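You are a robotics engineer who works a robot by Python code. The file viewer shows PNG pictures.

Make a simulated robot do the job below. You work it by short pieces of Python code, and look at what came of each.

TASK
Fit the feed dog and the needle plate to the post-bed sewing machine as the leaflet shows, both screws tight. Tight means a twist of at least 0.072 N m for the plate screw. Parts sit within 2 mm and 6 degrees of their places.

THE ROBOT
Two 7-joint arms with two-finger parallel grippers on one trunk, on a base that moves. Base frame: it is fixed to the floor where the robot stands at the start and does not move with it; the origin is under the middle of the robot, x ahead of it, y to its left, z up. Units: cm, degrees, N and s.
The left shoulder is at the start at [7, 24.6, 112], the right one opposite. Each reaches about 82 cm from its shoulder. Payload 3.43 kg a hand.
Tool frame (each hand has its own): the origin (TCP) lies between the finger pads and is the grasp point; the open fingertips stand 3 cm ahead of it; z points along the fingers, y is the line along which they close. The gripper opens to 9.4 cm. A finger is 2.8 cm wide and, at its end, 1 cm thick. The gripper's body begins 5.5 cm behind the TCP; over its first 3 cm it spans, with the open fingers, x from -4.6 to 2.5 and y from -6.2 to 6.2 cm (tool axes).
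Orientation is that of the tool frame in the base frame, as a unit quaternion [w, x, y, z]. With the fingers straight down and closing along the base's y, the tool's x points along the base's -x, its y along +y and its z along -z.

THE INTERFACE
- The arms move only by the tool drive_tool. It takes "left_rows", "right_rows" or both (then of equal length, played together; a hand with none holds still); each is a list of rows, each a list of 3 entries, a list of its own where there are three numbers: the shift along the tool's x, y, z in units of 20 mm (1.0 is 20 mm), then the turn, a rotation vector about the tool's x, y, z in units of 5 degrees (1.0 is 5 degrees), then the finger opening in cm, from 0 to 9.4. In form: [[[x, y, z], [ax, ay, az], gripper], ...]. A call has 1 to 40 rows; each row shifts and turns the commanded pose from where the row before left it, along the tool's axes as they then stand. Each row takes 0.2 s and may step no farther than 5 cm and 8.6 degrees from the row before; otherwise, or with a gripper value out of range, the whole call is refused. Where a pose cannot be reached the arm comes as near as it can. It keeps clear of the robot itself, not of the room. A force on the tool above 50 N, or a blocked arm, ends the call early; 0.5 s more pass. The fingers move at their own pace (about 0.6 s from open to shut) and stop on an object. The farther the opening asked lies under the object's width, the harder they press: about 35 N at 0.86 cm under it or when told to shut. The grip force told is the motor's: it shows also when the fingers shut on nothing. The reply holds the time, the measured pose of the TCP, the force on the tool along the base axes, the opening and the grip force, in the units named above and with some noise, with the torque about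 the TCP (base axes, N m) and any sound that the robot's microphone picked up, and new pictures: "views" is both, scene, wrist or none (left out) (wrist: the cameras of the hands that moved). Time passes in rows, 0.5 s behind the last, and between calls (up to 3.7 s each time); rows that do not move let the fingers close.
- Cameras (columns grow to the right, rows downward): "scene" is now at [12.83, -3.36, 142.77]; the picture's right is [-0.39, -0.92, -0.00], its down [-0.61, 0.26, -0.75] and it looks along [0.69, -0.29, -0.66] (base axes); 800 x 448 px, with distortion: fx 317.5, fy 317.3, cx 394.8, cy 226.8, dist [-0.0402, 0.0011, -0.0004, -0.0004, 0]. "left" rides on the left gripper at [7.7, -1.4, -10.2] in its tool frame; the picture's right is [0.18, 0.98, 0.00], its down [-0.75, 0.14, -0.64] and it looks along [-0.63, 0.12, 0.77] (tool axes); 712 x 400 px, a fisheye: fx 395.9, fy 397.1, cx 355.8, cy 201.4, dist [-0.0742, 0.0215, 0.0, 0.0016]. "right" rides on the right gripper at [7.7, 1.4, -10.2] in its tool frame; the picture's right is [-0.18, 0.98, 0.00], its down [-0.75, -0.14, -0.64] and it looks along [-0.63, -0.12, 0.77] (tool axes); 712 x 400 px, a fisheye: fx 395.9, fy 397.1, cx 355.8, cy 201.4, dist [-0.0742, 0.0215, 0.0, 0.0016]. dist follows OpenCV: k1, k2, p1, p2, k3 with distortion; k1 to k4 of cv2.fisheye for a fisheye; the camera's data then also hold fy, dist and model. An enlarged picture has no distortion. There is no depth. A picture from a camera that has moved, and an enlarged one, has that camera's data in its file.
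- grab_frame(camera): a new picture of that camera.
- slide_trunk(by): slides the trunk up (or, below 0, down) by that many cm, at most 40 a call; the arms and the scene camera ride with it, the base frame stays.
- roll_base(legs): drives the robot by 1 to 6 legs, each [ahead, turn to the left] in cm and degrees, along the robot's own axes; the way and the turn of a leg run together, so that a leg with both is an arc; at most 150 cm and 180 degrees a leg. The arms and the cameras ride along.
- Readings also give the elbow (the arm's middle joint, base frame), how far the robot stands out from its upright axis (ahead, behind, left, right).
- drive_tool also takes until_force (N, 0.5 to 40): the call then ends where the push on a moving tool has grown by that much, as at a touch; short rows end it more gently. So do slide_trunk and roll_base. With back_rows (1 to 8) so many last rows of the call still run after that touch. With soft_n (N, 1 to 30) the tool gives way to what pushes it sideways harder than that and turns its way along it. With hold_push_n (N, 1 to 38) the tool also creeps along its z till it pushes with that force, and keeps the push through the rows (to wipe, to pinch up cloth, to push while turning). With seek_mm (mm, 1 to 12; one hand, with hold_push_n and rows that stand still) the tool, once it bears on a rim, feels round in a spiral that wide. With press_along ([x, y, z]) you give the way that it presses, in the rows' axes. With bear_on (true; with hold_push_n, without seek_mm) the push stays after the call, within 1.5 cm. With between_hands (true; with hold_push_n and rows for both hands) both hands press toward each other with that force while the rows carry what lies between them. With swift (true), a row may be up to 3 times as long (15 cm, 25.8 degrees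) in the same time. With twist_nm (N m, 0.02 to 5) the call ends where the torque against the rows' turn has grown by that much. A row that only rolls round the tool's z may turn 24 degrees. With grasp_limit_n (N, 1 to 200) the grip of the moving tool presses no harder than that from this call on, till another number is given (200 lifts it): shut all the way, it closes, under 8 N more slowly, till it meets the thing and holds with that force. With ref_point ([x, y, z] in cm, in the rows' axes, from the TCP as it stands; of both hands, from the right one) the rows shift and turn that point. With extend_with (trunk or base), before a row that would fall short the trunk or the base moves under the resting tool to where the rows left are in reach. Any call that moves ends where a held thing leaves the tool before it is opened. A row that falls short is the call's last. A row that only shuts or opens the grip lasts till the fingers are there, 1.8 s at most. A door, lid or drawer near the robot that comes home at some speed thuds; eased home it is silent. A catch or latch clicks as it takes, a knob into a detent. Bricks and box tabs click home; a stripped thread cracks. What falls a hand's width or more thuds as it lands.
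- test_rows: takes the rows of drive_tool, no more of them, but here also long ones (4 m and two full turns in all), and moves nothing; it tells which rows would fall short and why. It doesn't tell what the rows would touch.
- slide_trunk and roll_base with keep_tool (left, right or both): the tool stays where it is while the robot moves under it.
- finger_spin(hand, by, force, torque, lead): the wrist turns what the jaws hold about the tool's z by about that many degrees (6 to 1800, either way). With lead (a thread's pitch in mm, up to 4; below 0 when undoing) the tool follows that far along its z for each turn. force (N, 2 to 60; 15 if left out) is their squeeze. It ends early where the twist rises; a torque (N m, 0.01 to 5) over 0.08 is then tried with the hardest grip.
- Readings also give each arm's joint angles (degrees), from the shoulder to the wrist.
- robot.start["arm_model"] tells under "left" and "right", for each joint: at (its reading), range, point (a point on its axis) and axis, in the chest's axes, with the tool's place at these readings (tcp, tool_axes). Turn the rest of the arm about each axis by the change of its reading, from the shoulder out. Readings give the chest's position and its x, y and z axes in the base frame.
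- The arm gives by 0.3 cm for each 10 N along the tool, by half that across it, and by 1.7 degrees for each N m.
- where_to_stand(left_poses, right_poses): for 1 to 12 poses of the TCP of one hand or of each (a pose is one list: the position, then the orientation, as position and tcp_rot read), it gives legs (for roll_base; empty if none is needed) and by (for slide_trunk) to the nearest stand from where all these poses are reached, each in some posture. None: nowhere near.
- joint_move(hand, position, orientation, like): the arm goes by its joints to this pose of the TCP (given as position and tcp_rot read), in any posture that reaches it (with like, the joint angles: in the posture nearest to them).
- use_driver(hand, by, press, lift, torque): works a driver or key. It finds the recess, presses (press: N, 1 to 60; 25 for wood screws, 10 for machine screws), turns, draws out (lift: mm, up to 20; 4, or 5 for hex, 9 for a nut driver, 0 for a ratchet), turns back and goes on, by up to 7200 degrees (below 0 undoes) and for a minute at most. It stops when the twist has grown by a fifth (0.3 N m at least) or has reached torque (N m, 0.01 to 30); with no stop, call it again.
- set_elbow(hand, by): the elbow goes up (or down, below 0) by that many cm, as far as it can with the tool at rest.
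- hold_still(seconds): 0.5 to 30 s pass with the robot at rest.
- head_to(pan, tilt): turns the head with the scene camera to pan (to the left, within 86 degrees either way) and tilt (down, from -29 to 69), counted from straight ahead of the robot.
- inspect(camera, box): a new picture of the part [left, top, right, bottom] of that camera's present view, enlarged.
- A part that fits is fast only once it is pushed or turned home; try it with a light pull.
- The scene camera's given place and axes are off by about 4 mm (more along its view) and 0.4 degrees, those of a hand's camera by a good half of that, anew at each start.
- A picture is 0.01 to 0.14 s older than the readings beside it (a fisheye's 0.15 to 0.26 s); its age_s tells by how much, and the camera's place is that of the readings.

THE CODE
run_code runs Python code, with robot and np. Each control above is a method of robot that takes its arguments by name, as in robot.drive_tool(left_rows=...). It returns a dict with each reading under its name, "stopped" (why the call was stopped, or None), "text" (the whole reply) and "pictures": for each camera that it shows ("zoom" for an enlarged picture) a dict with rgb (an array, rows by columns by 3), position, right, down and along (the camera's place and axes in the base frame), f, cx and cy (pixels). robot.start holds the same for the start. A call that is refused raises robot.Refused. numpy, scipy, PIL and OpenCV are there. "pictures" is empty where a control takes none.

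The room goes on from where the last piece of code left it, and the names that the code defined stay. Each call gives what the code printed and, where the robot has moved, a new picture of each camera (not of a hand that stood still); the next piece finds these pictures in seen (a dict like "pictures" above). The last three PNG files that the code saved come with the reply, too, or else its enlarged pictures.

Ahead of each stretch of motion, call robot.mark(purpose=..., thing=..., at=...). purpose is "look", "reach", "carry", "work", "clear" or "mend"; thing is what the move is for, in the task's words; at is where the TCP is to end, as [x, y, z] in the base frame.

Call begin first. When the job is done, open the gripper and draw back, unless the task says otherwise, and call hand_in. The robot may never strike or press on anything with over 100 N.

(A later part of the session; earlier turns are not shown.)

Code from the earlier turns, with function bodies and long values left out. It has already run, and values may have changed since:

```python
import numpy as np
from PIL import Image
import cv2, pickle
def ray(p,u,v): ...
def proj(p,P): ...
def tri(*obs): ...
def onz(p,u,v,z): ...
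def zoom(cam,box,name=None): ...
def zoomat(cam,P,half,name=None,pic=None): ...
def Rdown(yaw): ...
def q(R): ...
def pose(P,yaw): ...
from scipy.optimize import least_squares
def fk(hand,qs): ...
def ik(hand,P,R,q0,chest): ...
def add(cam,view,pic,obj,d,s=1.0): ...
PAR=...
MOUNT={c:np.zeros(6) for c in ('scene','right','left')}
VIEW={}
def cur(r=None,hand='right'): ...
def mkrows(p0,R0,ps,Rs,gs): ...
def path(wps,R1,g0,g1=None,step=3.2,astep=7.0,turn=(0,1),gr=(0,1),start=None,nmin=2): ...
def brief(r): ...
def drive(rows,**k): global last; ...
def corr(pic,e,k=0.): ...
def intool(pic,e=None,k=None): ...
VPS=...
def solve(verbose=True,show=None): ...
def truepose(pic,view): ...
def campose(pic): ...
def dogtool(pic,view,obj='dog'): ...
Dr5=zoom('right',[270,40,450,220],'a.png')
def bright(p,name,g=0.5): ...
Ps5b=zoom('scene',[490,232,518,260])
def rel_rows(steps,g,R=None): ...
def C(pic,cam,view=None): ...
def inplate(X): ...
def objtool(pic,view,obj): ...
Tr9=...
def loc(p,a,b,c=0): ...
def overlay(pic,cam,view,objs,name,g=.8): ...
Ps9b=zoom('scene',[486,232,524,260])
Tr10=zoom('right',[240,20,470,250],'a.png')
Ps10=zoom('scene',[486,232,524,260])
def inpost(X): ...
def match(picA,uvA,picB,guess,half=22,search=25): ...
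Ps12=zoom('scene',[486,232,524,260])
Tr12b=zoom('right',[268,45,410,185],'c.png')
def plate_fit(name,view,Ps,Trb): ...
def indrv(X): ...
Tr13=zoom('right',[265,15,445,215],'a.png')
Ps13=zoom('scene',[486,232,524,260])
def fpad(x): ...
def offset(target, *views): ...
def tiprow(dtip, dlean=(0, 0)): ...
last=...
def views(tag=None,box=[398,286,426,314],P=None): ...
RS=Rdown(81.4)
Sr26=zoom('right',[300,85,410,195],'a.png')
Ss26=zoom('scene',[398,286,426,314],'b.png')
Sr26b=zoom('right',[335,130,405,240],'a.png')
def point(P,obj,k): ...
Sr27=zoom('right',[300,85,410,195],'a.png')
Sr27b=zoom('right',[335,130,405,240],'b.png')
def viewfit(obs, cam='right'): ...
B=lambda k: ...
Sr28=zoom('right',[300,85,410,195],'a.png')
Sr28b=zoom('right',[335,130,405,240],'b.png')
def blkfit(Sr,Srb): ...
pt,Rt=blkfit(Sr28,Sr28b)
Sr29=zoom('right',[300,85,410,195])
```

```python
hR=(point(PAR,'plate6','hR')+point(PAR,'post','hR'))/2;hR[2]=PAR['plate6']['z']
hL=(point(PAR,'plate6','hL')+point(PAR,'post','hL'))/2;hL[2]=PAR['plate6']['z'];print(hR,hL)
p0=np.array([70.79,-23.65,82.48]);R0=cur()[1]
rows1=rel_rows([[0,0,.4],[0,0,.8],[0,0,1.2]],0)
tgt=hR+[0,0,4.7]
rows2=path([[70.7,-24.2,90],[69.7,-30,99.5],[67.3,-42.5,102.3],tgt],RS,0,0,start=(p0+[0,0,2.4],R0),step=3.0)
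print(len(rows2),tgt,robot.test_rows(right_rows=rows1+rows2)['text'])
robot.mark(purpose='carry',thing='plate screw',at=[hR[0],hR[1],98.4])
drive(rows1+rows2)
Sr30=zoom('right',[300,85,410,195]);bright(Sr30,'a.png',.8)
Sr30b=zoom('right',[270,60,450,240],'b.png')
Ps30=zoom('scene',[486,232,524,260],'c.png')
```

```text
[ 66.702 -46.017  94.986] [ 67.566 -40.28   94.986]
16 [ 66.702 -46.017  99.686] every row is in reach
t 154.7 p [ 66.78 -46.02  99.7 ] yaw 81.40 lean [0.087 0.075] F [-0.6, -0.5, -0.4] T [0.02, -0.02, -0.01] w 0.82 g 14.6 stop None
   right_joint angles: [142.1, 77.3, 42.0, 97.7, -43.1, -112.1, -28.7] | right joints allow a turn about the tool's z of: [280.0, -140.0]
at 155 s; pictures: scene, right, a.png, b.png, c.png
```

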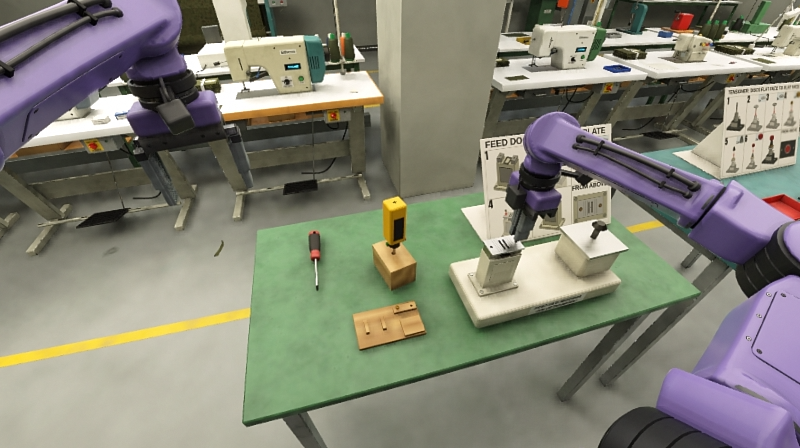

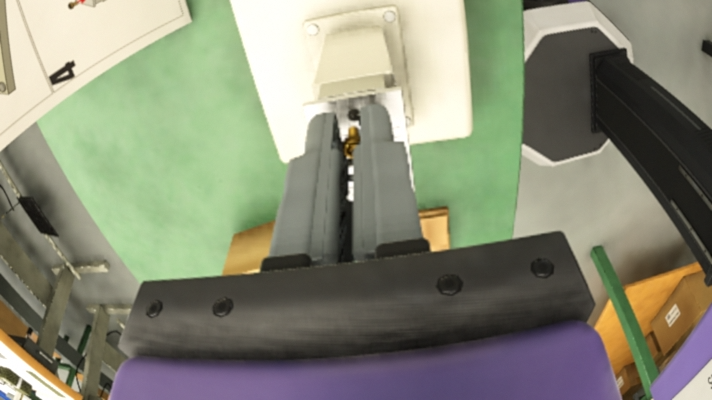

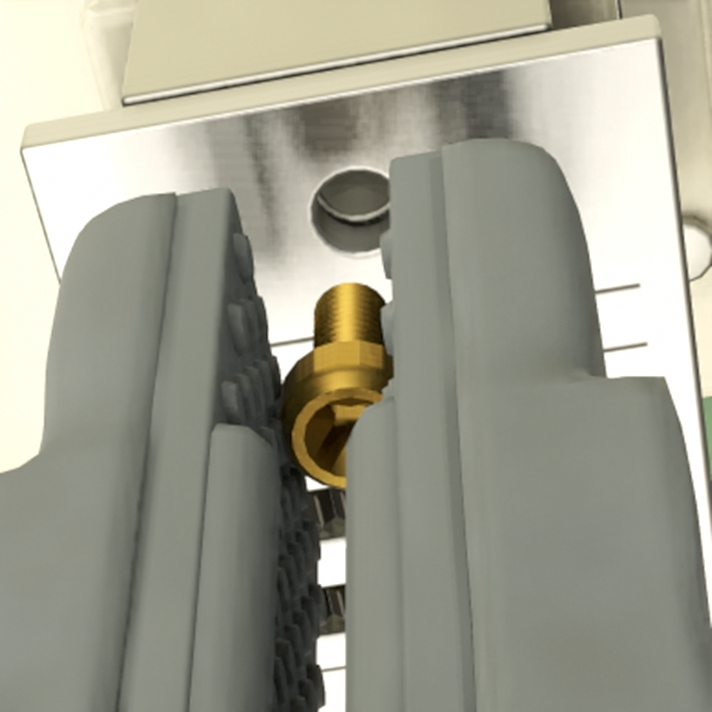

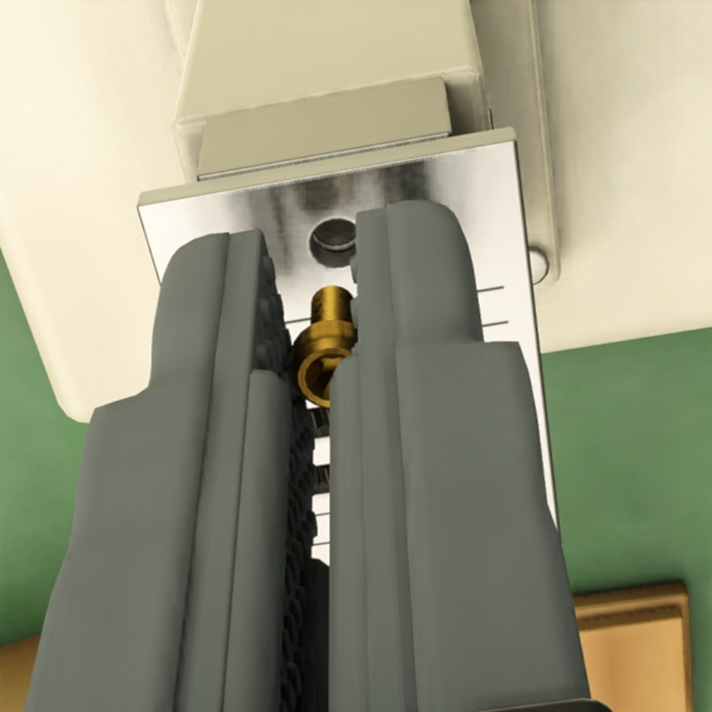

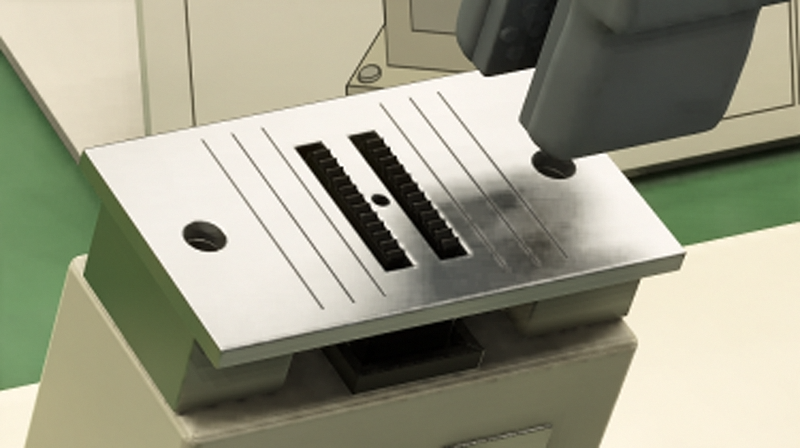

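```python
Q=lambda k:point(PAR,'plate6',k);PP=lambda k:point(PAR,'post',k)
pt,Rt=viewfit([(Sr30,Q('fR'),(21,151),1.5),(Sr30,Q('nR'),(661,39),1.5),(Sr30,PP('Rfo'),(122,103),1.5),(Sr30,PP('Rno'),(549,24),2.5),(Sr30,Q('hR'),(357.5,211),2),(Sr30b,Q('fR'),(137,206),1),(Sr30b,Q('nR'),(516,139),1)])
print(pt,'hole in tool',Rt.inv().apply(hR-pt),np.degrees(Rt.apply([0,0,1])[:2]))
ct=intool(Sr30)
for z in (2.15,2.2,2.28):
    h=onz(ct,348,437.5,z);print('head',h)
    for L in (1.5,1.6,1.7,1.8): print('   L',L,proj(ct,h+[0.23,0,L])[0],proj(ct,h+[0,0,L])[0])
c=C(Ps30,'scene');print(proj(c,[Q('hL'),Q('nL'),Q('nR')]))
for sx,sy in ((-1.31,-0.5),(-1.31,0.5),(1.39,.5)): print(proj(c,pt+Rt.apply([sx,sy,3.0])))
```

```text
view err [-0.126  0.154  0.033 -0.061 -0.092  0.124] res [-0.7 -1.2 -0.4 -0.4  0.3 -1.8  0.9  0.9  1.   1.1 -0.2  0.5 -0.5  2. ]
[ 66.829 -45.848  99.776] hole in tool [0.187 0.105 4.791] [ 0.057 -0.001]
head [0.041 0.016 2.15 ]
   L 1.5 [342.848 282.853] [349.238 313.363]
   L 1.6 [342.955 275.274] [349.315 305.708]
   L 1.7 [343.062 267.765] [349.39  298.124]
   L 1.8 [343.167 260.327] [349.465 290.61 ]
head [0.01 0.01 2.2 ]
   L 1.5 [342.867 283.417] [349.234 313.811]
   L 1.6 [342.974 275.862] [349.31  306.181]
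   L 1.7 [343.079 268.378] [349.385 298.622]
   L 1.8 [343.184 260.964] [349.46  291.133]
head [-0.041  0.     2.28 ]
   L 1.5 [342.897 284.31 ] [349.227 314.522]
   L 1.6 [343.003 276.794] [349.302 306.932]
   L 1.7 [343.108 269.349] [349.377 299.413]
   L 1.8 [343.212 261.973] [349.452 291.963]
[[206.046 237.811]
 [222.    352.449]
 [685.716 252.874]]
[[473.307  70.49 ]]
[[508.624 115.118]]
[[671.129  82.757]]
at 155 s; pictures: none, as the robot has not moved
```

```python
im=Image.new('RGB',(1500,1000))
for i,(Ps,Tr,view,w) in enumerate(((Ps13,Tr13,13,6.17),(Ps12,Tr12b,12,4.36),(Ps10,Tr10,10,4.36),(Ps9b,Tr9,9,4.36),(Ps5b,Dr5,5,2.94),(Ps30,None,30,0.82))):
    p_,R_=(pt,Rt) if Tr is None else truepose(Tr,view)
    c=C(Ps,'scene',view);u,v=proj(c,p_+R_.apply([-1.31,w/2+.09,3.0]))[0]
    t=Image.fromarray(Ps['rgb']).transform((500,500),Image.EXTENT,(u-50+.5,v-50+.5,u+50+.5,v+50+.5),Image.BICUBIC)
    a=(255*(np.array(t)/255.)**.6).astype(np.uint8);cv2.drawMarker(a,(250,250),(255,0,0),cv2.MARKER_CROSS,30);im.paste(Image.fromarray(a),(500*(i%3),500*(i//3)))
im.save('a.png')
```

```text
at 155 s; pictures: a.png
```

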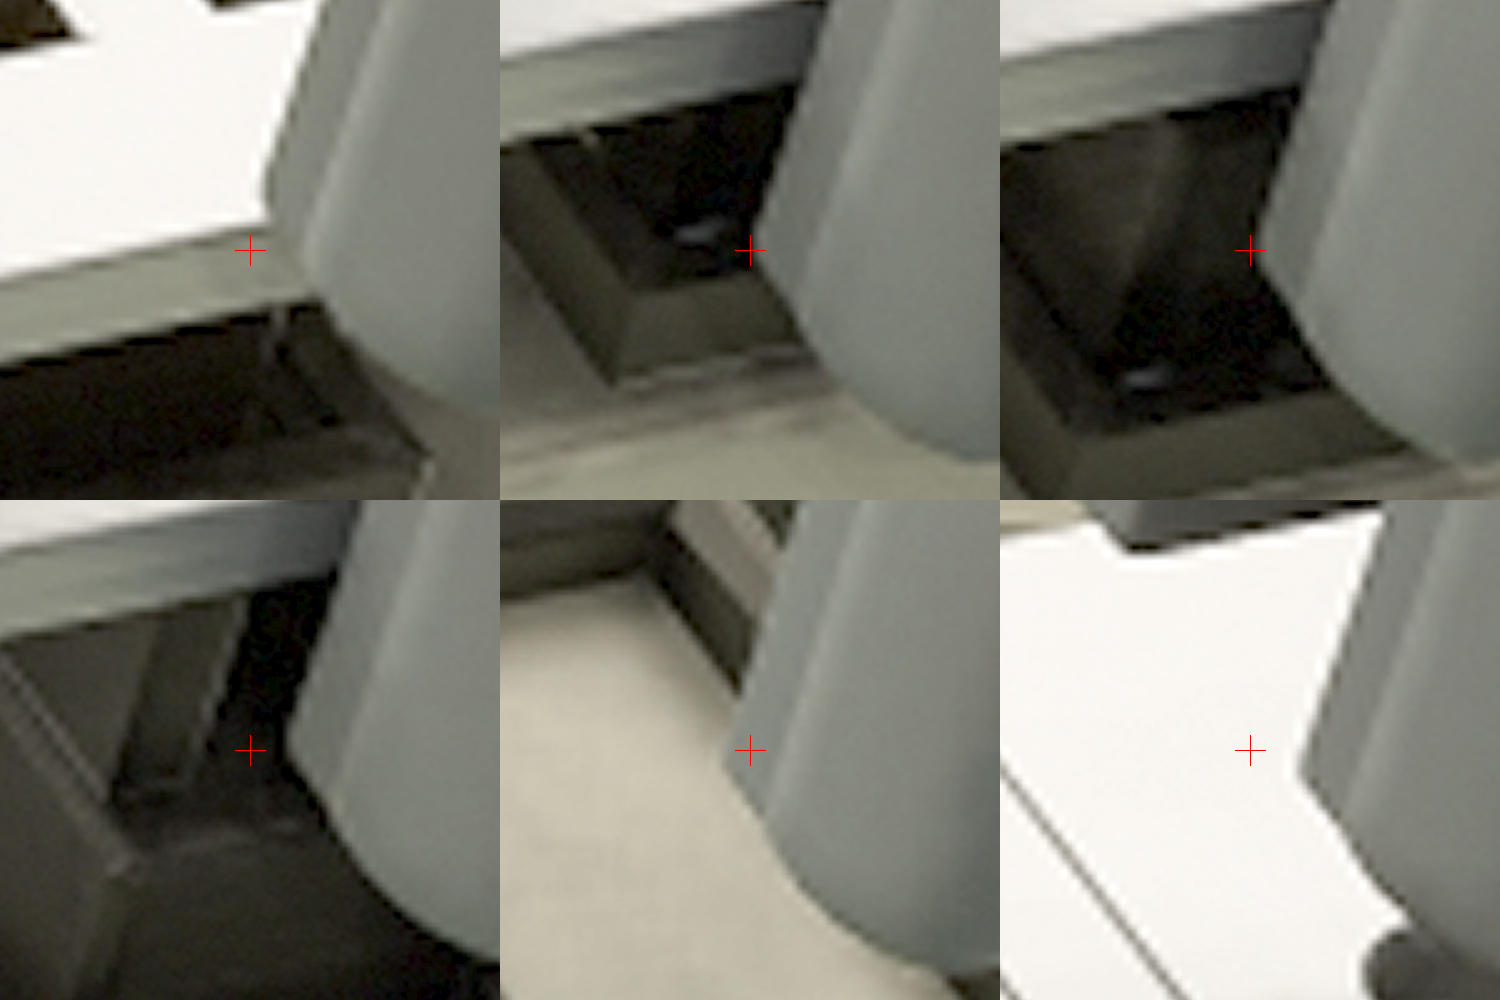

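```python
last=robot.hold_still(seconds=0.5);brief(last)
Sr31=zoom('right',[300,85,410,195]);bright(Sr31,'a.png',.8)
Sr31b=zoom('right',[270,60,450,240])
Ps31=zoom('scene',[486,232,524,260],'c.png')
def platefit(Sr,ref,pts,search=40):
    ob=[]
    for X,uv in pts:
        m,s=match(ref,uv,Sr,uv,14,search);print(np.round(np.array(m)-uv,1),round(s,2))
        if s>.75: ob.append((Sr,X,m,1.5))
    return ob
for uv in ((21,151),(661,39),(122,103),(549,24),(335,195),(348,300)): print(uv,match(Sr30,uv,Sr31,uv,16,25))
for uv in ((520,122),(483,75),(222,352)): print(uv,match(Ps30,uv,Ps31,uv,10,12))
```

```text
t 155.2 p [ 66.78 -46.    99.67] yaw 81.40 lean [ 0.075 -0.087] F [0.4, 0.7, 0.7] T [0.01, 0.06, 0.02] w 0.82 g 15.0 stop None
   right_mean force: [-0.09, -0.11, -0.2] | right_joint angles: [142.1, 77.3, 41.9, 97.8, -43.2, -112.1, -28.7]
(21, 151) ((np.float64(36.03174505755305), np.int64(126)), 0.37824854254722595)
(661, 39) ((np.float64(662.4601602852345), np.int64(64)), 0.6931256055831909)
(122, 103) ((np.float64(116.61807581782341), np.float64(113.40115651488304)), 0.5229007601737976)
(549, 24) ((np.float64(547.8979279622436), np.float64(37.07939127087593)), 0.5082855820655823)
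(335, 195) ((np.float64(353.9067349806428), np.int64(220)), 0.3870515525341034)
(348, 300) ((np.float64(347.8772077560425), np.float64(301.35864144563675)), 0.9521780610084534)
(520, 122) ((np.float64(519.0101441051811), np.float64(123.90084341168404)), 0.9929563999176025)
(483, 75) ((np.float64(482.0071077561006), np.float64(76.82395745813847)), 0.9893854260444641)
(222, 352) ((np.float64(222.44864344596863), np.float64(351.8847575262189)), 0.990809977054596)
at 155 s; pictures: scene, a.png, c.png
```

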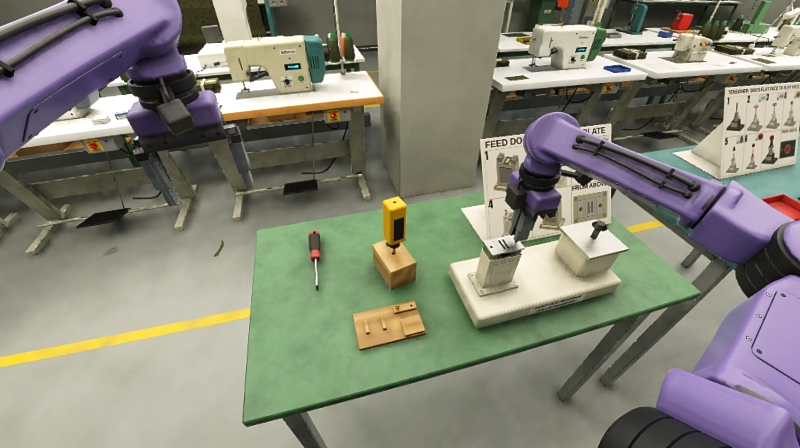

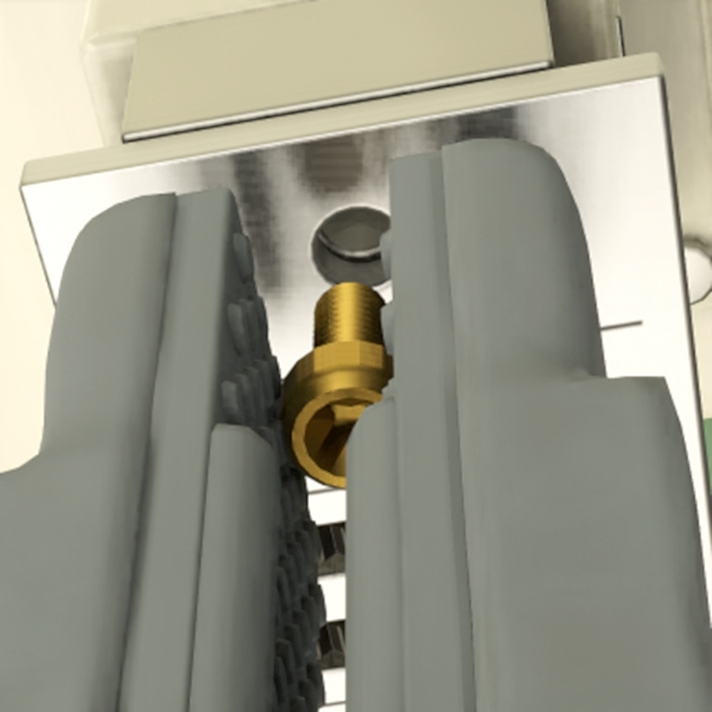

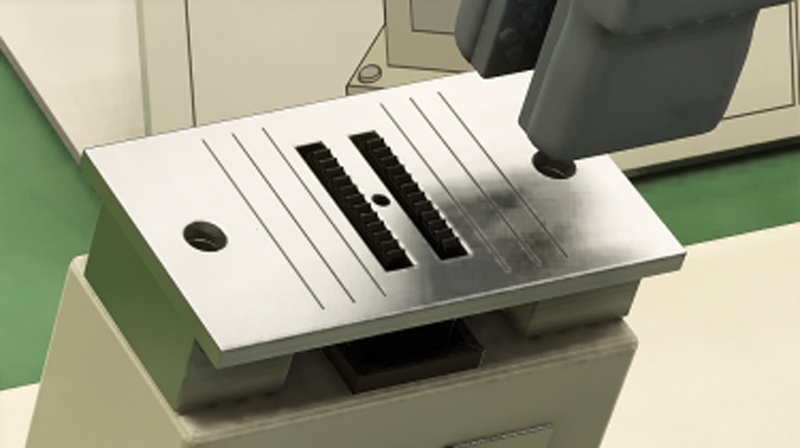

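```python
pt,Rt=viewfit([(Sr31,Q('fR'),(20,187),1.5),(Sr31,Q('nR'),(665,76),1.5),(Sr31,PP('Rfo'),(121,139),1.5),(Sr31,PP('Rno'),(554,61),2.5),(Sr31,Q('hR'),(358,249.5),2)])
print(pt,'hole in tool',Rt.inv().apply(hR-pt),np.degrees(Rt.apply([0,0,1])[:2]))
c=C(Ps31,'scene')
for sx,sy in ((-1.31,-0.5),(-1.31,0.5)): print(proj(c,pt+Rt.apply([sx,sy,3.0])))
print('seen (482,77) (519,124)')
```

```text
view err [-0.139 -0.088  0.101  0.036 -0.074  0.065] res [-0.6 -0.5 -1.2  0.6  0.8 -1.4 -0.2  1.1  1.2  0.5]
[ 66.786 -45.986  99.532] hole in tool [0.034 0.084 4.547] [ 0.057 -0.125]
[[479.395  81.687]]
[[514.751 126.318]]
seen (482,77) (519,124)
at 155 s; pictures: none, as the robot has not moved
```

```python
Z0=[[0,0,0],[0,0,0],0.0]
drive([[[0,0.02,0.2],[0,0,0],0.0],[[0,0.01,0.18],[0,0,0],0.0],Z0,Z0])
Sr32=zoom('right',[300,85,410,195]);bright(Sr32,'a.png',.8)
Ps32=zoom('scene',[486,232,524,260],'c.png')
```

```text
t 156.0 p [ 66.69 -45.97  98.98] yaw 81.40 lean [0.087 0.075] F [-0.5, 1.6, -0.3] T [-0.01, 0.0, 0.01] w 0.82 g 15.3 stop None
   right_mean force: [0.42, -0.01, -0.28] | right_joint angles: [141.5, 77.7, 41.7, 98.2, -44.2, -110.9, -29.2] | right joints allow a turn about the tool's z of: [290.0, -140.0]
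at 156 s; pictures: scene, right, a.png, c.png
```

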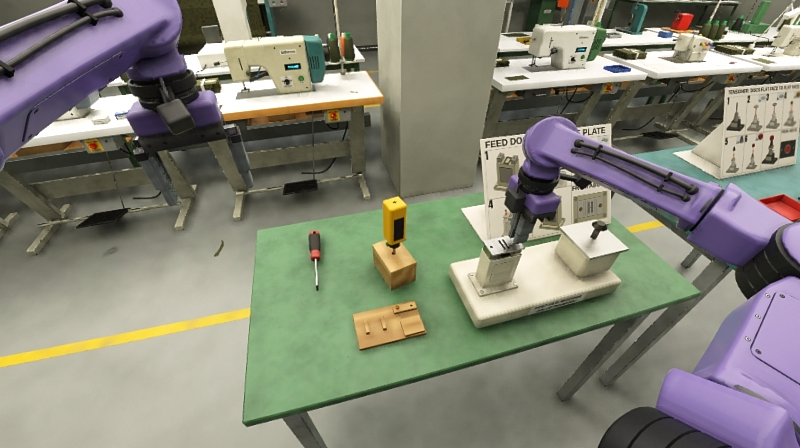

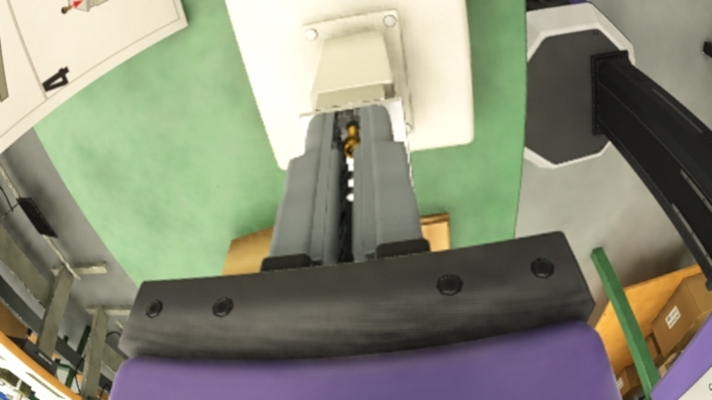

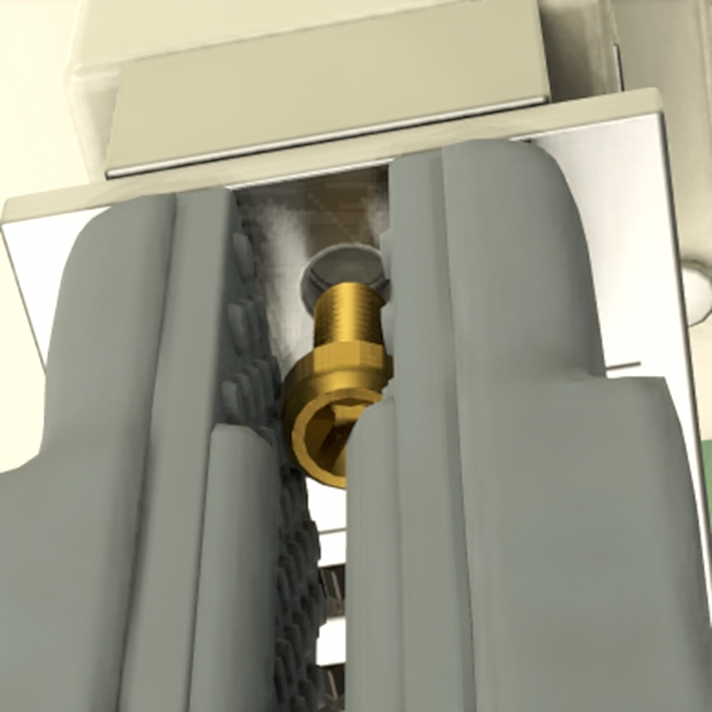

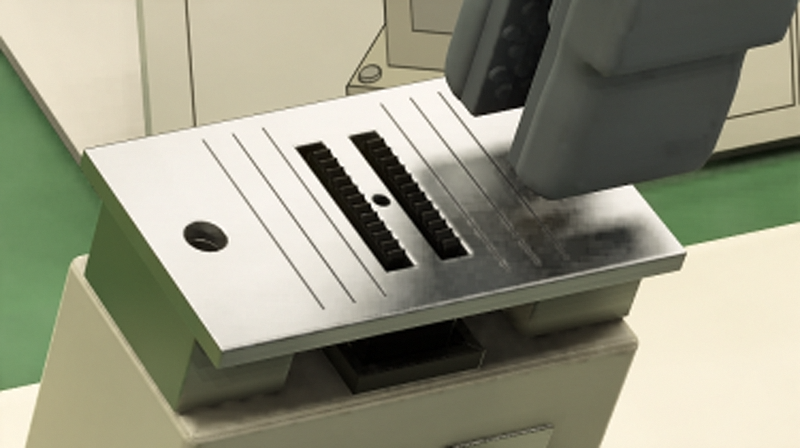

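```python
pt,Rt=viewfit([(Sr32,Q('fR'),(0,224),2),(Sr32,Q('nR'),(664,112),1.5),(Sr32,PP('Rfo'),(104,176),1.5),(Sr32,PP('Rno'),(551,96),2.5),(Sr32,Q('hR'),(348,287.5),2)])
print(pt,'hole in tool',Rt.inv().apply(hR-pt),np.degrees(Rt.apply([0,0,1])[:2]))
c=C(Ps32,'scene')
for sx,sy in ((-1.31,-0.5),(-1.31,0.5)): print(proj(c,pt+Rt.apply([sx,sy,3.0])))
print(match(Ps31,(519,124),Ps32,(510,160),10,12),match(Ps31,(482,77),Ps32,(473,114),10,12))
```

```text
view err [-0.065 -0.054 -0.022  0.03  -0.034  0.032] res [-1.   0.4 -0.5  0.   0.4 -1.8 -0.4  0.7  1.4  1.3]
[ 66.745 -45.912  98.882] hole in tool [0.105 0.033 3.897] [ 0.085 -0.102]
[[467.17 116.17]]
[[502.077 160.961]]
((np.int64(498), np.int64(172)), 0.724054753780365) ((np.float64(472.5875416994095), np.float64(114.81496718525887)), 0.9648383259773254)
at 156 s; pictures: none, as the robot has not moved
```

```python
drive([[[0.015,0.005,0.03],[0,0,0],0.0]]+[[[0,0,0.05],[0,0,0],0.0]]*9,until_force=2.5)
last=robot.hold_still(seconds=0.5);brief(last)
Sr33=zoom('right',[290,85,410,205]);bright(Sr33,'a.png',.8)
Ps33=zoom('scene',[486,232,524,260],'c.png')
```

```text
t 157.5 p [ 66.77 -46.09  98.82] yaw 81.40 lean [ 0.075 -0.087] F [-0.8, 0.2, 0.8] T [0.0, -0.03, 0.01] w 0.82 g 15.1 stop stopped in row 5 (right hand): the force on the tool changed by as much as was asked; the commanded pose now lies on the row's line, as far along as the tool got
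   right_joint angles: [141.5, 77.8, 41.5, 98.1, -44.4, -110.7, -29.4] | right joints allow a turn about the tool's z of: [290.0, -140.0] | stopped in row 5 (right hand): the force on the tool changed by as much as was asked; the commanded pose now lies on the row's line, as far along as the tool got
t 158.0 p [ 66.78 -46.09  98.82] yaw 81.40 lean [ 0.075 -0.087] F [0.0, 0.7, 1.8] T [0.0, 0.0, -0.01] w 0.82 g 15.0 stop None
   right_mean force: [-0.43, 0.09, 0.54] | right_joint angles: [141.5, 77.8, 41.5, 98.1, -44.5, -110.7, -29.5]
at 158 s; pictures: scene, a.png, c.png
```

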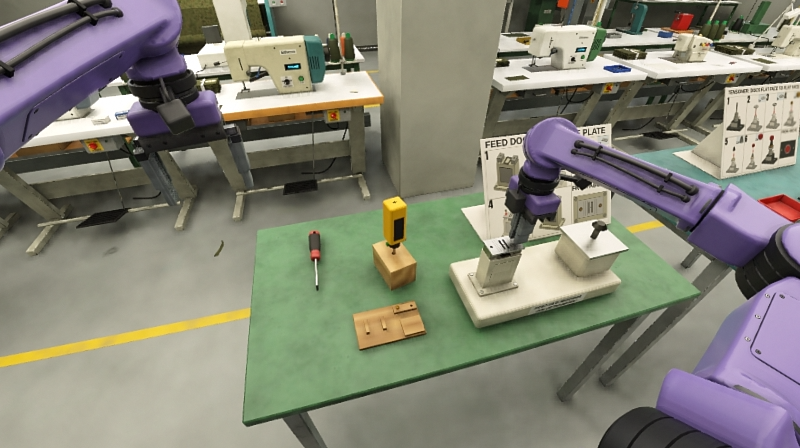

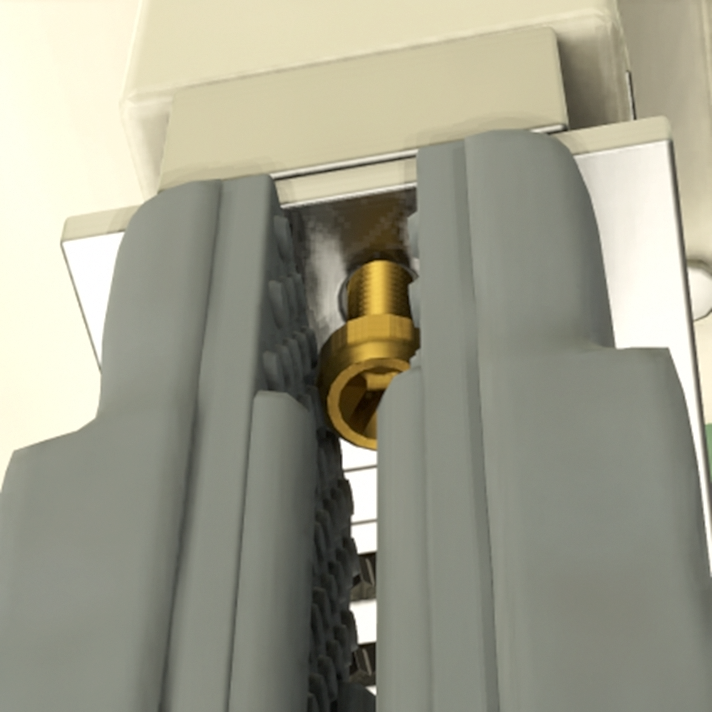

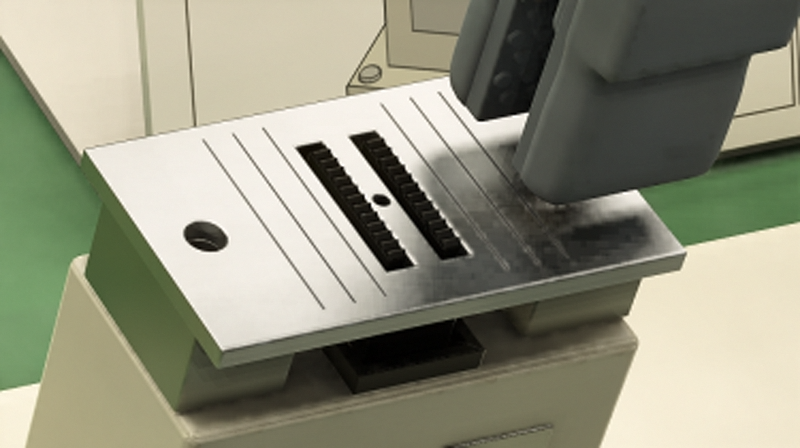

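```python
drive([[[-0.02,0.005,-0.04],[0,0,0],0.0],[[-0.025,0.003,0],[0,0,0],0.0],Z0]+[[[0,0,0.05],[0,0,0],0.0]]*8,until_force=2.5)
last=robot.hold_still(seconds=0.5);brief(last)
Sr34=zoom('right',[290,85,410,205]);bright(Sr34,'a.png',.8)
Ps34=zoom('scene',[486,232,524,260],'c.png')
```

```text
t 160.5 p [ 66.74 -45.95  98.16] yaw 81.40 lean [0.087 0.075] F [-0.3, 0.4, -0.2] T [-0.01, 0.01, -0.02] w 0.81 g 15.2 stop None
   right_joint angles: [140.9, 78.0, 41.3, 98.6, -45.4, -109.5, -29.8] | right joints allow a turn about the tool's z of: [290.0, -140.0]
t 161.0 p [ 66.74 -45.95  98.15] yaw 81.40 lean [ 0.075 -0.087] F [-0.3, -0.2, 0.0] T [0.0, 0.0, -0.01] w 0.81 g 15.3 stop None
   right_mean force: [0.15, 0.11, 0.44] | right_joint angles: [140.9, 78.0, 41.2, 98.6, -45.4, -109.5, -29.8]
at 161 s; pictures: scene, right, a.png, c.png
```

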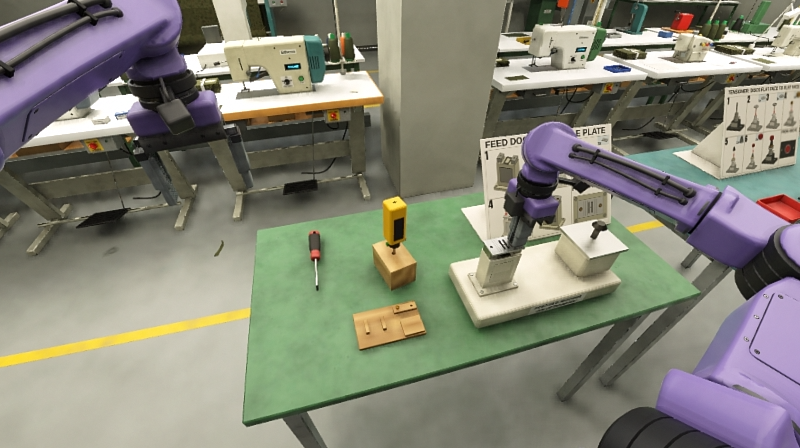

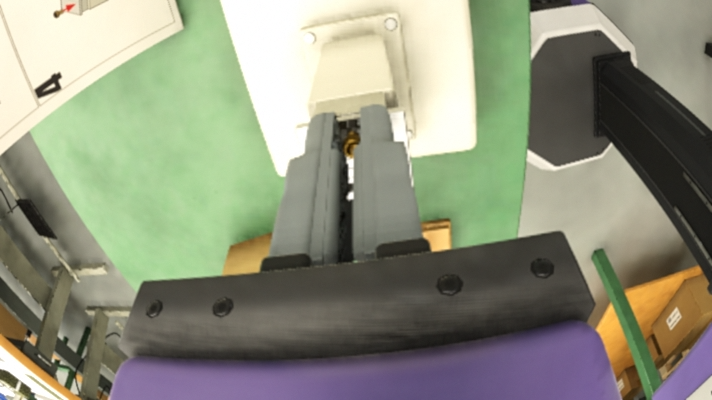

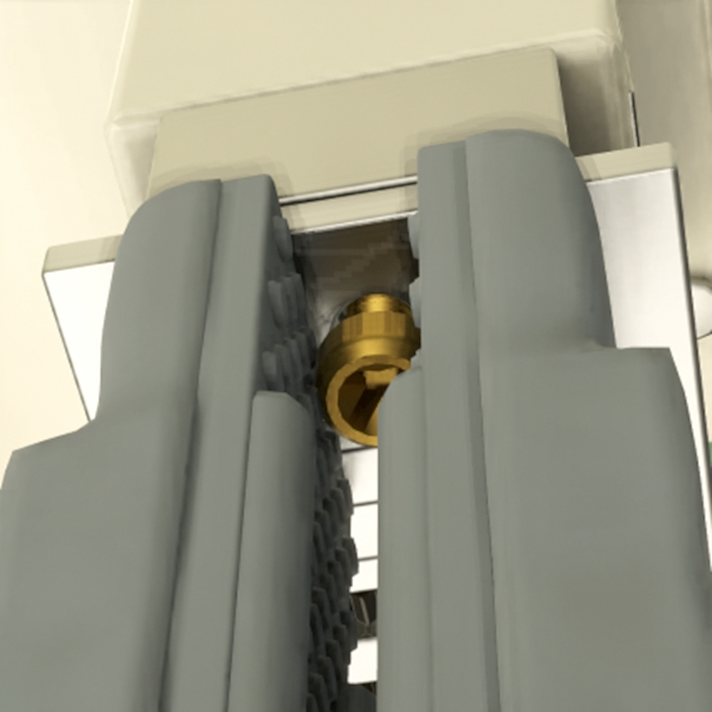

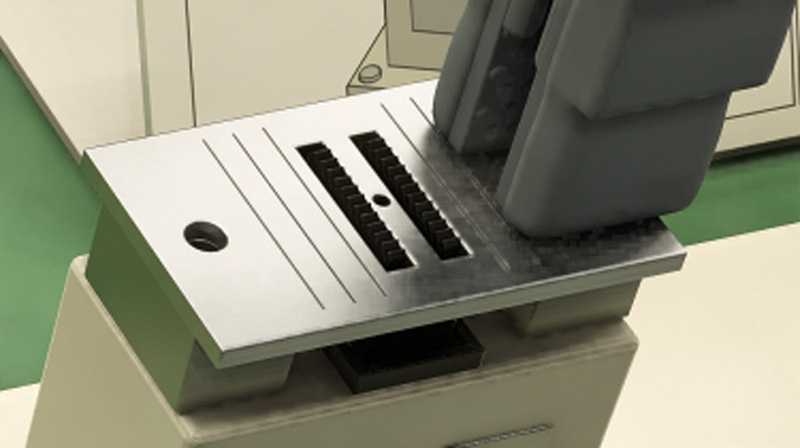

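```python
robot.mark(purpose='work',thing='plate screw',at=[66.72,-46.0,98.25])
g=1.9
drive([[[0,0,0],[0,0,0],g],[[0,0,-0.06],[0,0,0],g],[[0,0,0],[0,0,0],g],[[0,0,0],[0,0,0],g]])
Sr35=zoom('right',[290,85,410,205]);bright(Sr35,'a.png',.8)
Ps35=zoom('scene',[486,232,524,260],'c.png')
```

```text
t 161.9 p [ 66.71 -45.92  98.11] yaw 81.40 lean [ 0.075 -0.087] F [0.9, 0.7, 0.8] T [-0.01, 0.03, -0.03] w 1.94 g 0.1 stop None
   right_mean force: [0.19, 0.09, 0.35] | right_joint angles: [141.0, 78.1, 41.2, 98.7, -45.4, -109.7, -29.7] | right joints allow a turn about the tool's z of: [290.0, -140.0]
at 162 s; pictures: scene, right, a.png, c.png
```

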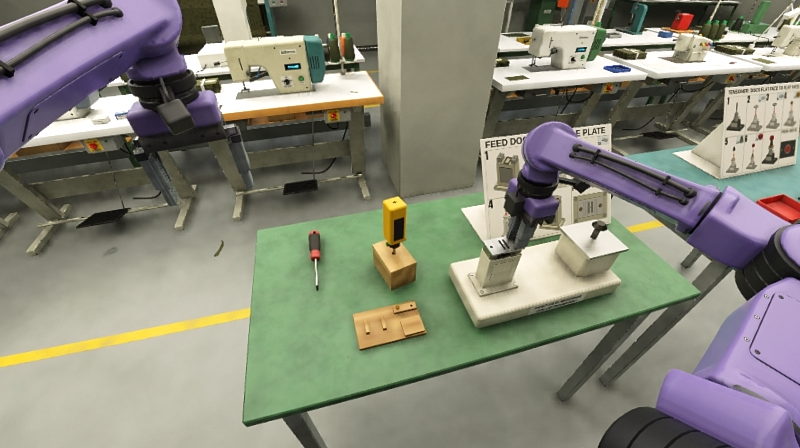

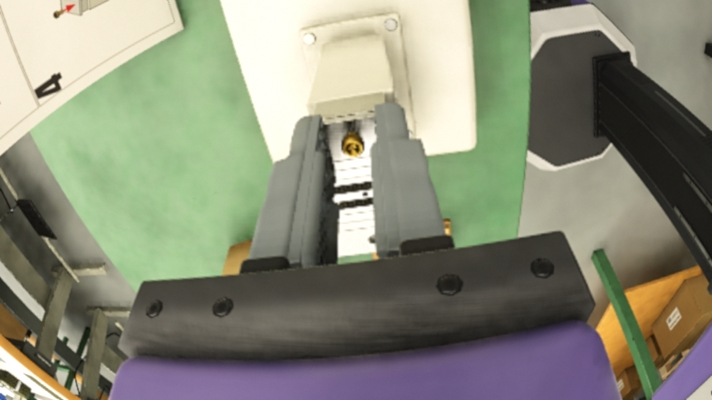

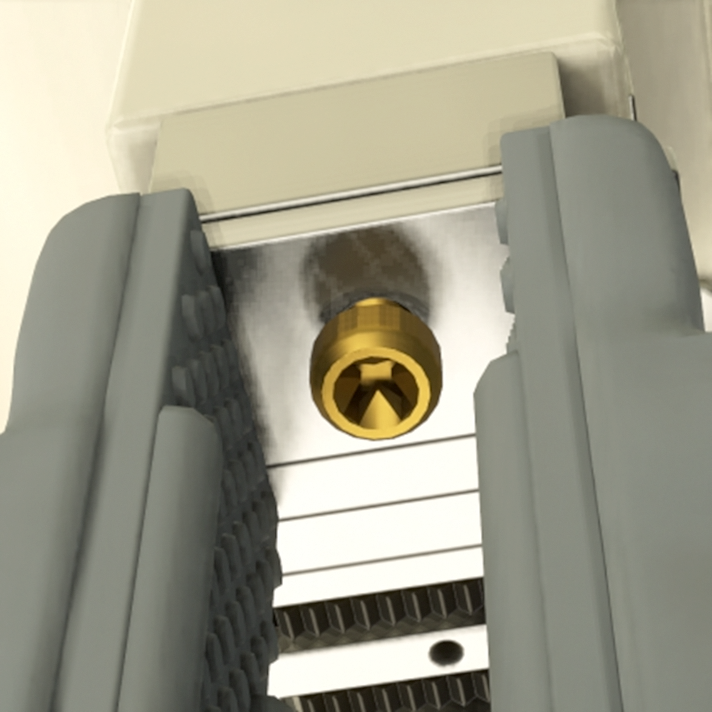

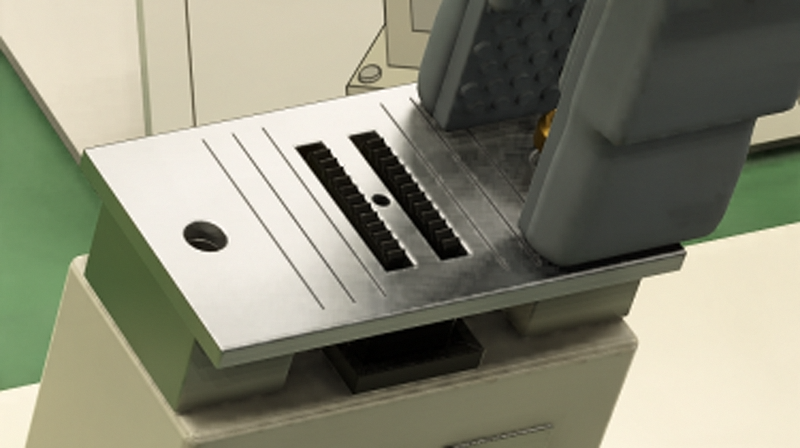

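```python
pt,Rt=viewfit([(Sr34,Q('fR'),(42,274),1.5),(Sr34,Q('nR'),(677,166),1.5),(Sr34,PP('Rno'),(571,153),4),(Sr34,point(PAR,'ftn','p'),(553,47),3)])
print(pt,'hole in tool',Rt.inv().apply(hR-pt))
m1=match(Sr34,(553,47),Sr35,(553,47),16,12);m2=match(Sr34,(108,123),Sr35,(108,123),16,12);print(m1,m2)
print(proj(C(Sr34,'right'),[point(PAR,'ftn','p'),point(PAR,'ftf','p')]))
pt,Rt=viewfit([(Sr35,Q('c'),(446,653),1.5),(Sr35,point(PAR,'ftn','p'),m1[0],2),(Sr35,point(PAR,'ftf','p'),m2[0],2)])
ht=Rt.inv().apply(hR-pt);print(pt,'hole in tool',ht)
ct=intool(Sr35)
for z in (2.2,2.3,2.4,2.5): print(onz(ct,376.5,393,z))
c=C(Ps35,'scene')
for sx,sy in ((-1.31,-1.06),(-1.31,1.06)): print(proj(c,pt+Rt.apply([sx,sy,3.0])))
print(match(Ps31,(519,124),Ps35,(521,226),8,12),match(Ps31,(482,77),Ps35,(441,131),8,12))
```

```text
view err [-0.027 -0.117  0.107  0.046 -0.017  0.071] res [ 0.6 -1.1 -0.5  0.9 -0.7 -0.2  0.4  0.1]
[ 66.719 -45.949  98.049] hole in tool [0.064 0.011 3.064]
((np.float64(553.7365625202656), np.float64(51.12593299150467)), 0.9950839877128601) ((np.float64(108.91196697205305), np.float64(126.57630380988121)), 0.9662550687789917)
[[549.666  33.777]
 [109.014 115.182]]
view err [-0.05  -0.025  0.177 -0.001 -0.008 -0.052] res [-0.5 -1.2 -0.1 -0.7  0.6  2.3]
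[ 66.703 -45.961  98.04 ] hole in tool [0.052 0.    3.054]
[0.09 0.01 2.2 ]
[ 0.028 -0.002  2.3  ]
[-0.035 -0.015  2.4  ]
[-0.097 -0.027  2.5  ]
[[438.818 132.369]]
[[512.233 227.511]]
((np.float64(517.6637184917927), np.float64(226.00588401732966)), 0.764489471912384) ((np.float64(429.9990690028644), np.float64(133.0352749377489)), 0.859269380569458)
at 162 s; pictures: none, as the robot has not moved
```

```python
drive([[[0,0,-0.125],[0,0,0],g],[[0,0,0],[0,0,0],g],[[0,0,0],[0,0,0],g]])
Sr36=zoom('right',[290,85,410,205]);bright(Sr36,'a.png',.8)
Ps36=zoom('scene',[486,232,524,260],'c.png')
ob=[]
for X,uv in ((Q('c'),(446,653)),(point(PAR,'ftn','p'),m1[0]),(point(PAR,'ftf','p'),m2[0])):
    m,s=match(Sr35,uv,Sr36,uv,16,40);print(np.round(np.array(m)-uv,1),s);ob.append((Sr36,X,m,1.5))
pt,Rt=viewfit(ob);print(pt,'hole in tool',Rt.inv().apply(hR-pt))
print(match(Ps35,(420,100),Ps36,(420,90),12,20),match(Ps35,(545,258),Ps36,(545,248),12,20))
```

```text
t 162.6 p [ 66.73 -46.04  98.41] yaw 81.40 lean [ 0.075 -0.087] F [-0.7, 0.1, 0.3] T [-0.05, -0.04, 0.04] w 1.94 g 0.1 stop None
   right_mean force: [-0.45, 0.28, 0.11] | right_joint angles: [141.3, 78.0, 41.3, 98.5, -44.9, -110.2, -29.5] | right joints allow a turn about the tool's z of: [290.0, -140.0]
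[ -8.1 -13.2] 0.9977016448974609
[-9.5 -7.8] 0.9932282567024231
[-4.7 -8.2] 0.9769805669784546
view err [ 0.02  -0.003  0.14  -0.014  0.03  -0.061] res [-0.7 -1.   0.1 -1.3  0.5  2.3]
[ 66.643 -45.954  98.22 ] hole in tool [ 0.048 -0.06   3.234]
((np.float64(437.4702358841896), np.int64(70)), 0.7732927799224854) ((np.float64(558.7623099535704), np.float64(253.10320086032152)), 0.8588851094245911)
at 163 s; pictures: scene, a.png, c.png
```

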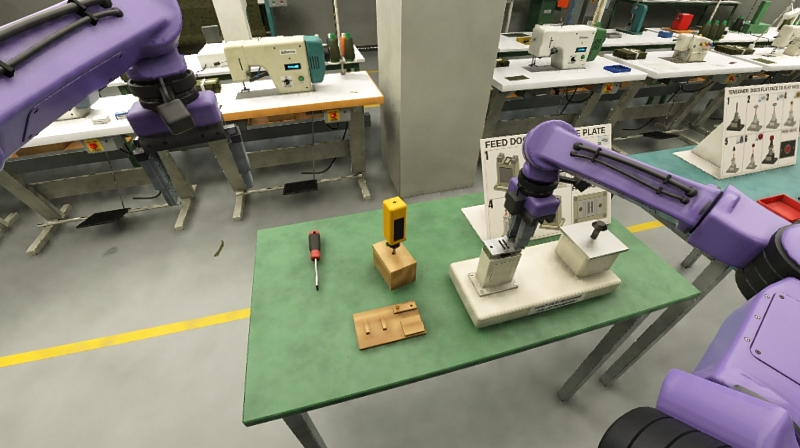

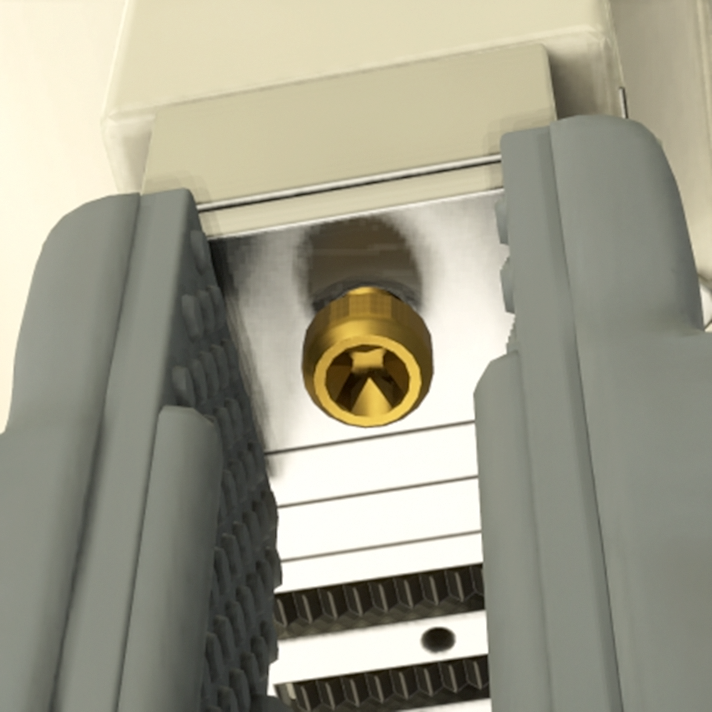

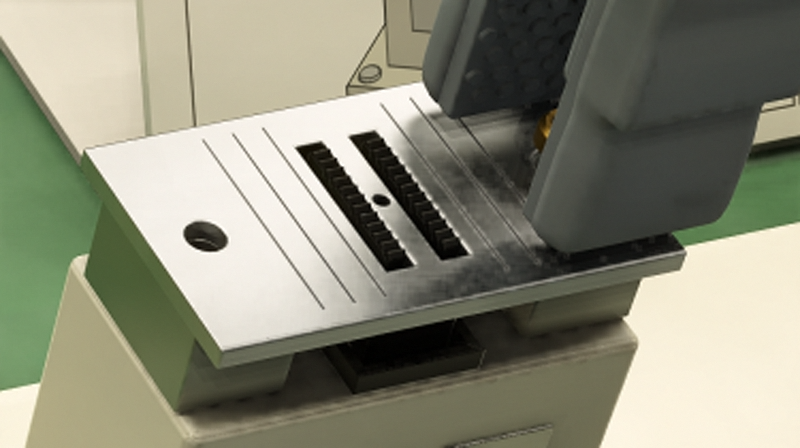

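```python
last=robot.finger_spin(hand='right',by=540,force=12,torque=0.05,lead=0.8);brief(last)
Sr37=zoom('right',[290,85,410,205]);bright(Sr37,'a.png',.8)
Ps37=zoom('scene',[486,232,524,260],'c.png')
```

```text
t 190.6 p [ 66.78 -46.    98.29] yaw -98.67 lean [0.012 0.161] F [0.7, 0.6, -0.9] T [0.02, -0.05, 0.02] w 1.53 g 0.1 stop None
   right_mean force: [-0.04, -0.24, 0.13] | right_joint angles: [152.4, 11.8, -26.4, 98.1, 20.0, -61.1, 84.4] | fingers rolled: 540.0 | strokes: 4
at 191 s; pictures: scene, right, a.png, c.png
```

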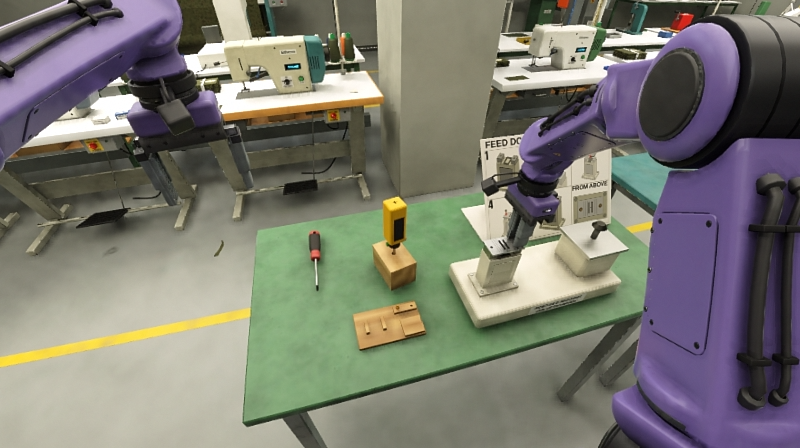

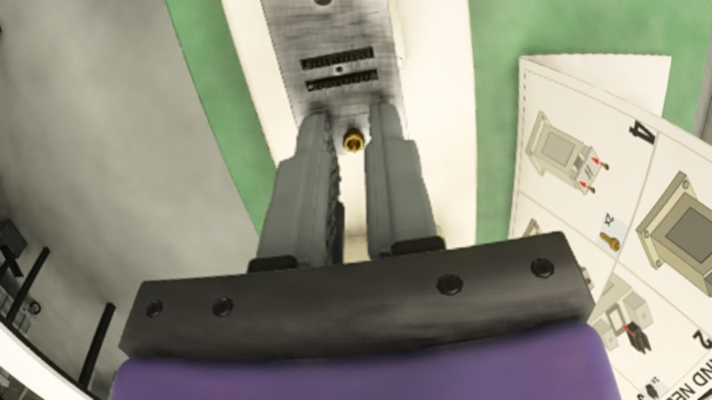

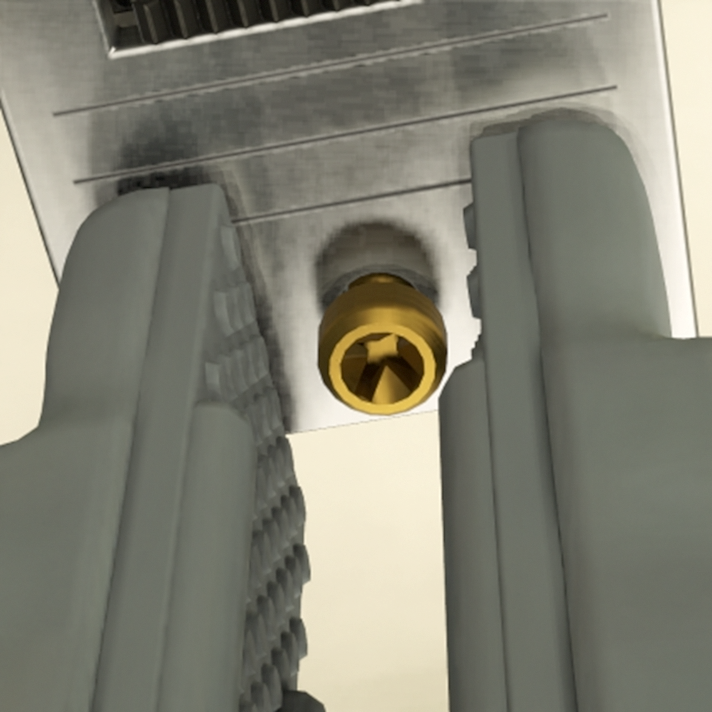

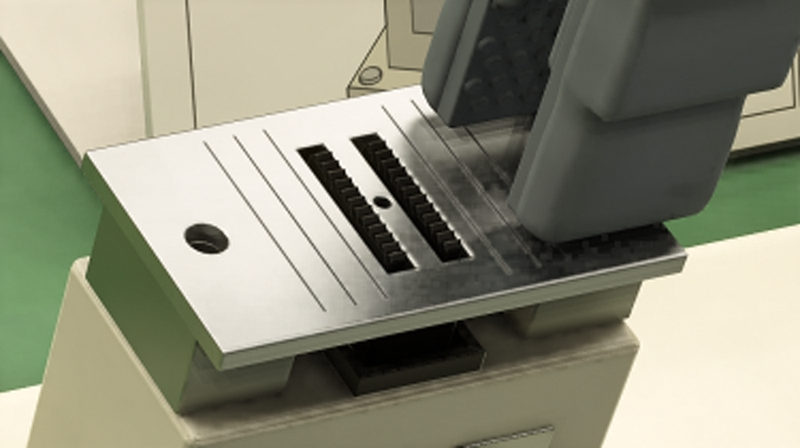

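```python
print(last['text'])
Sr37b=zoom('right',[260,0,440,180],'a.png')
```

```text
t: 190.6
left_position: [78.29, 6.26, 118.6]
left_tcp_rot: [0.0, -0.001, 1.0, -0.001]
left_contact_force: [0.9, 0.8, -0.2]
left_mean force: [-0.02, -0.07, -0.08]
left_ft_torque: [0.0, 0.02, 0.03]
left_width: 9.41
left_grip_force: 0.1
left_joint angles: [137.0, -6.3, 31.4, 42.7, 23.5, -118.9, 66.0]
left_elbow: [48.29, 19.86, 131.17]
right_position: [66.78, -46.0, 98.29]
right_tcp_rot: [-0.001, 0.759, 0.652, 0.001]
right_contact_force: [0.7, 0.6, -0.9]
right_mean force: [-0.04, -0.24, 0.13]
right_ft_torque: [0.02, -0.05, 0.02]
right_width: 1.53
right_grip_force: 0.1
right_joint angles: [152.4, 11.8, -26.4, 98.1, 20.0, -61.1, 84.4]
right_elbow: [42.58, -31.67, 135.4]
trunk travel left (down, up): [-69.8, 14.2]
robot x, y, heading: [19.89, -0.1, -0.1]
stands out: [64.2, 27.2, 30.9, 51.6]
chest position: [20.03, -0.03, 111.86]
chest axes: [[1.0, 0.0, -0.0003], [0.0, 1.0, -0.0001], [0.0003, 0.0001, 1.0]]
head pan, tilt: [-23.2, 41.5]
fingers rolled: 540.0
strokes: 4
at 191 s; pictures: a.png
```

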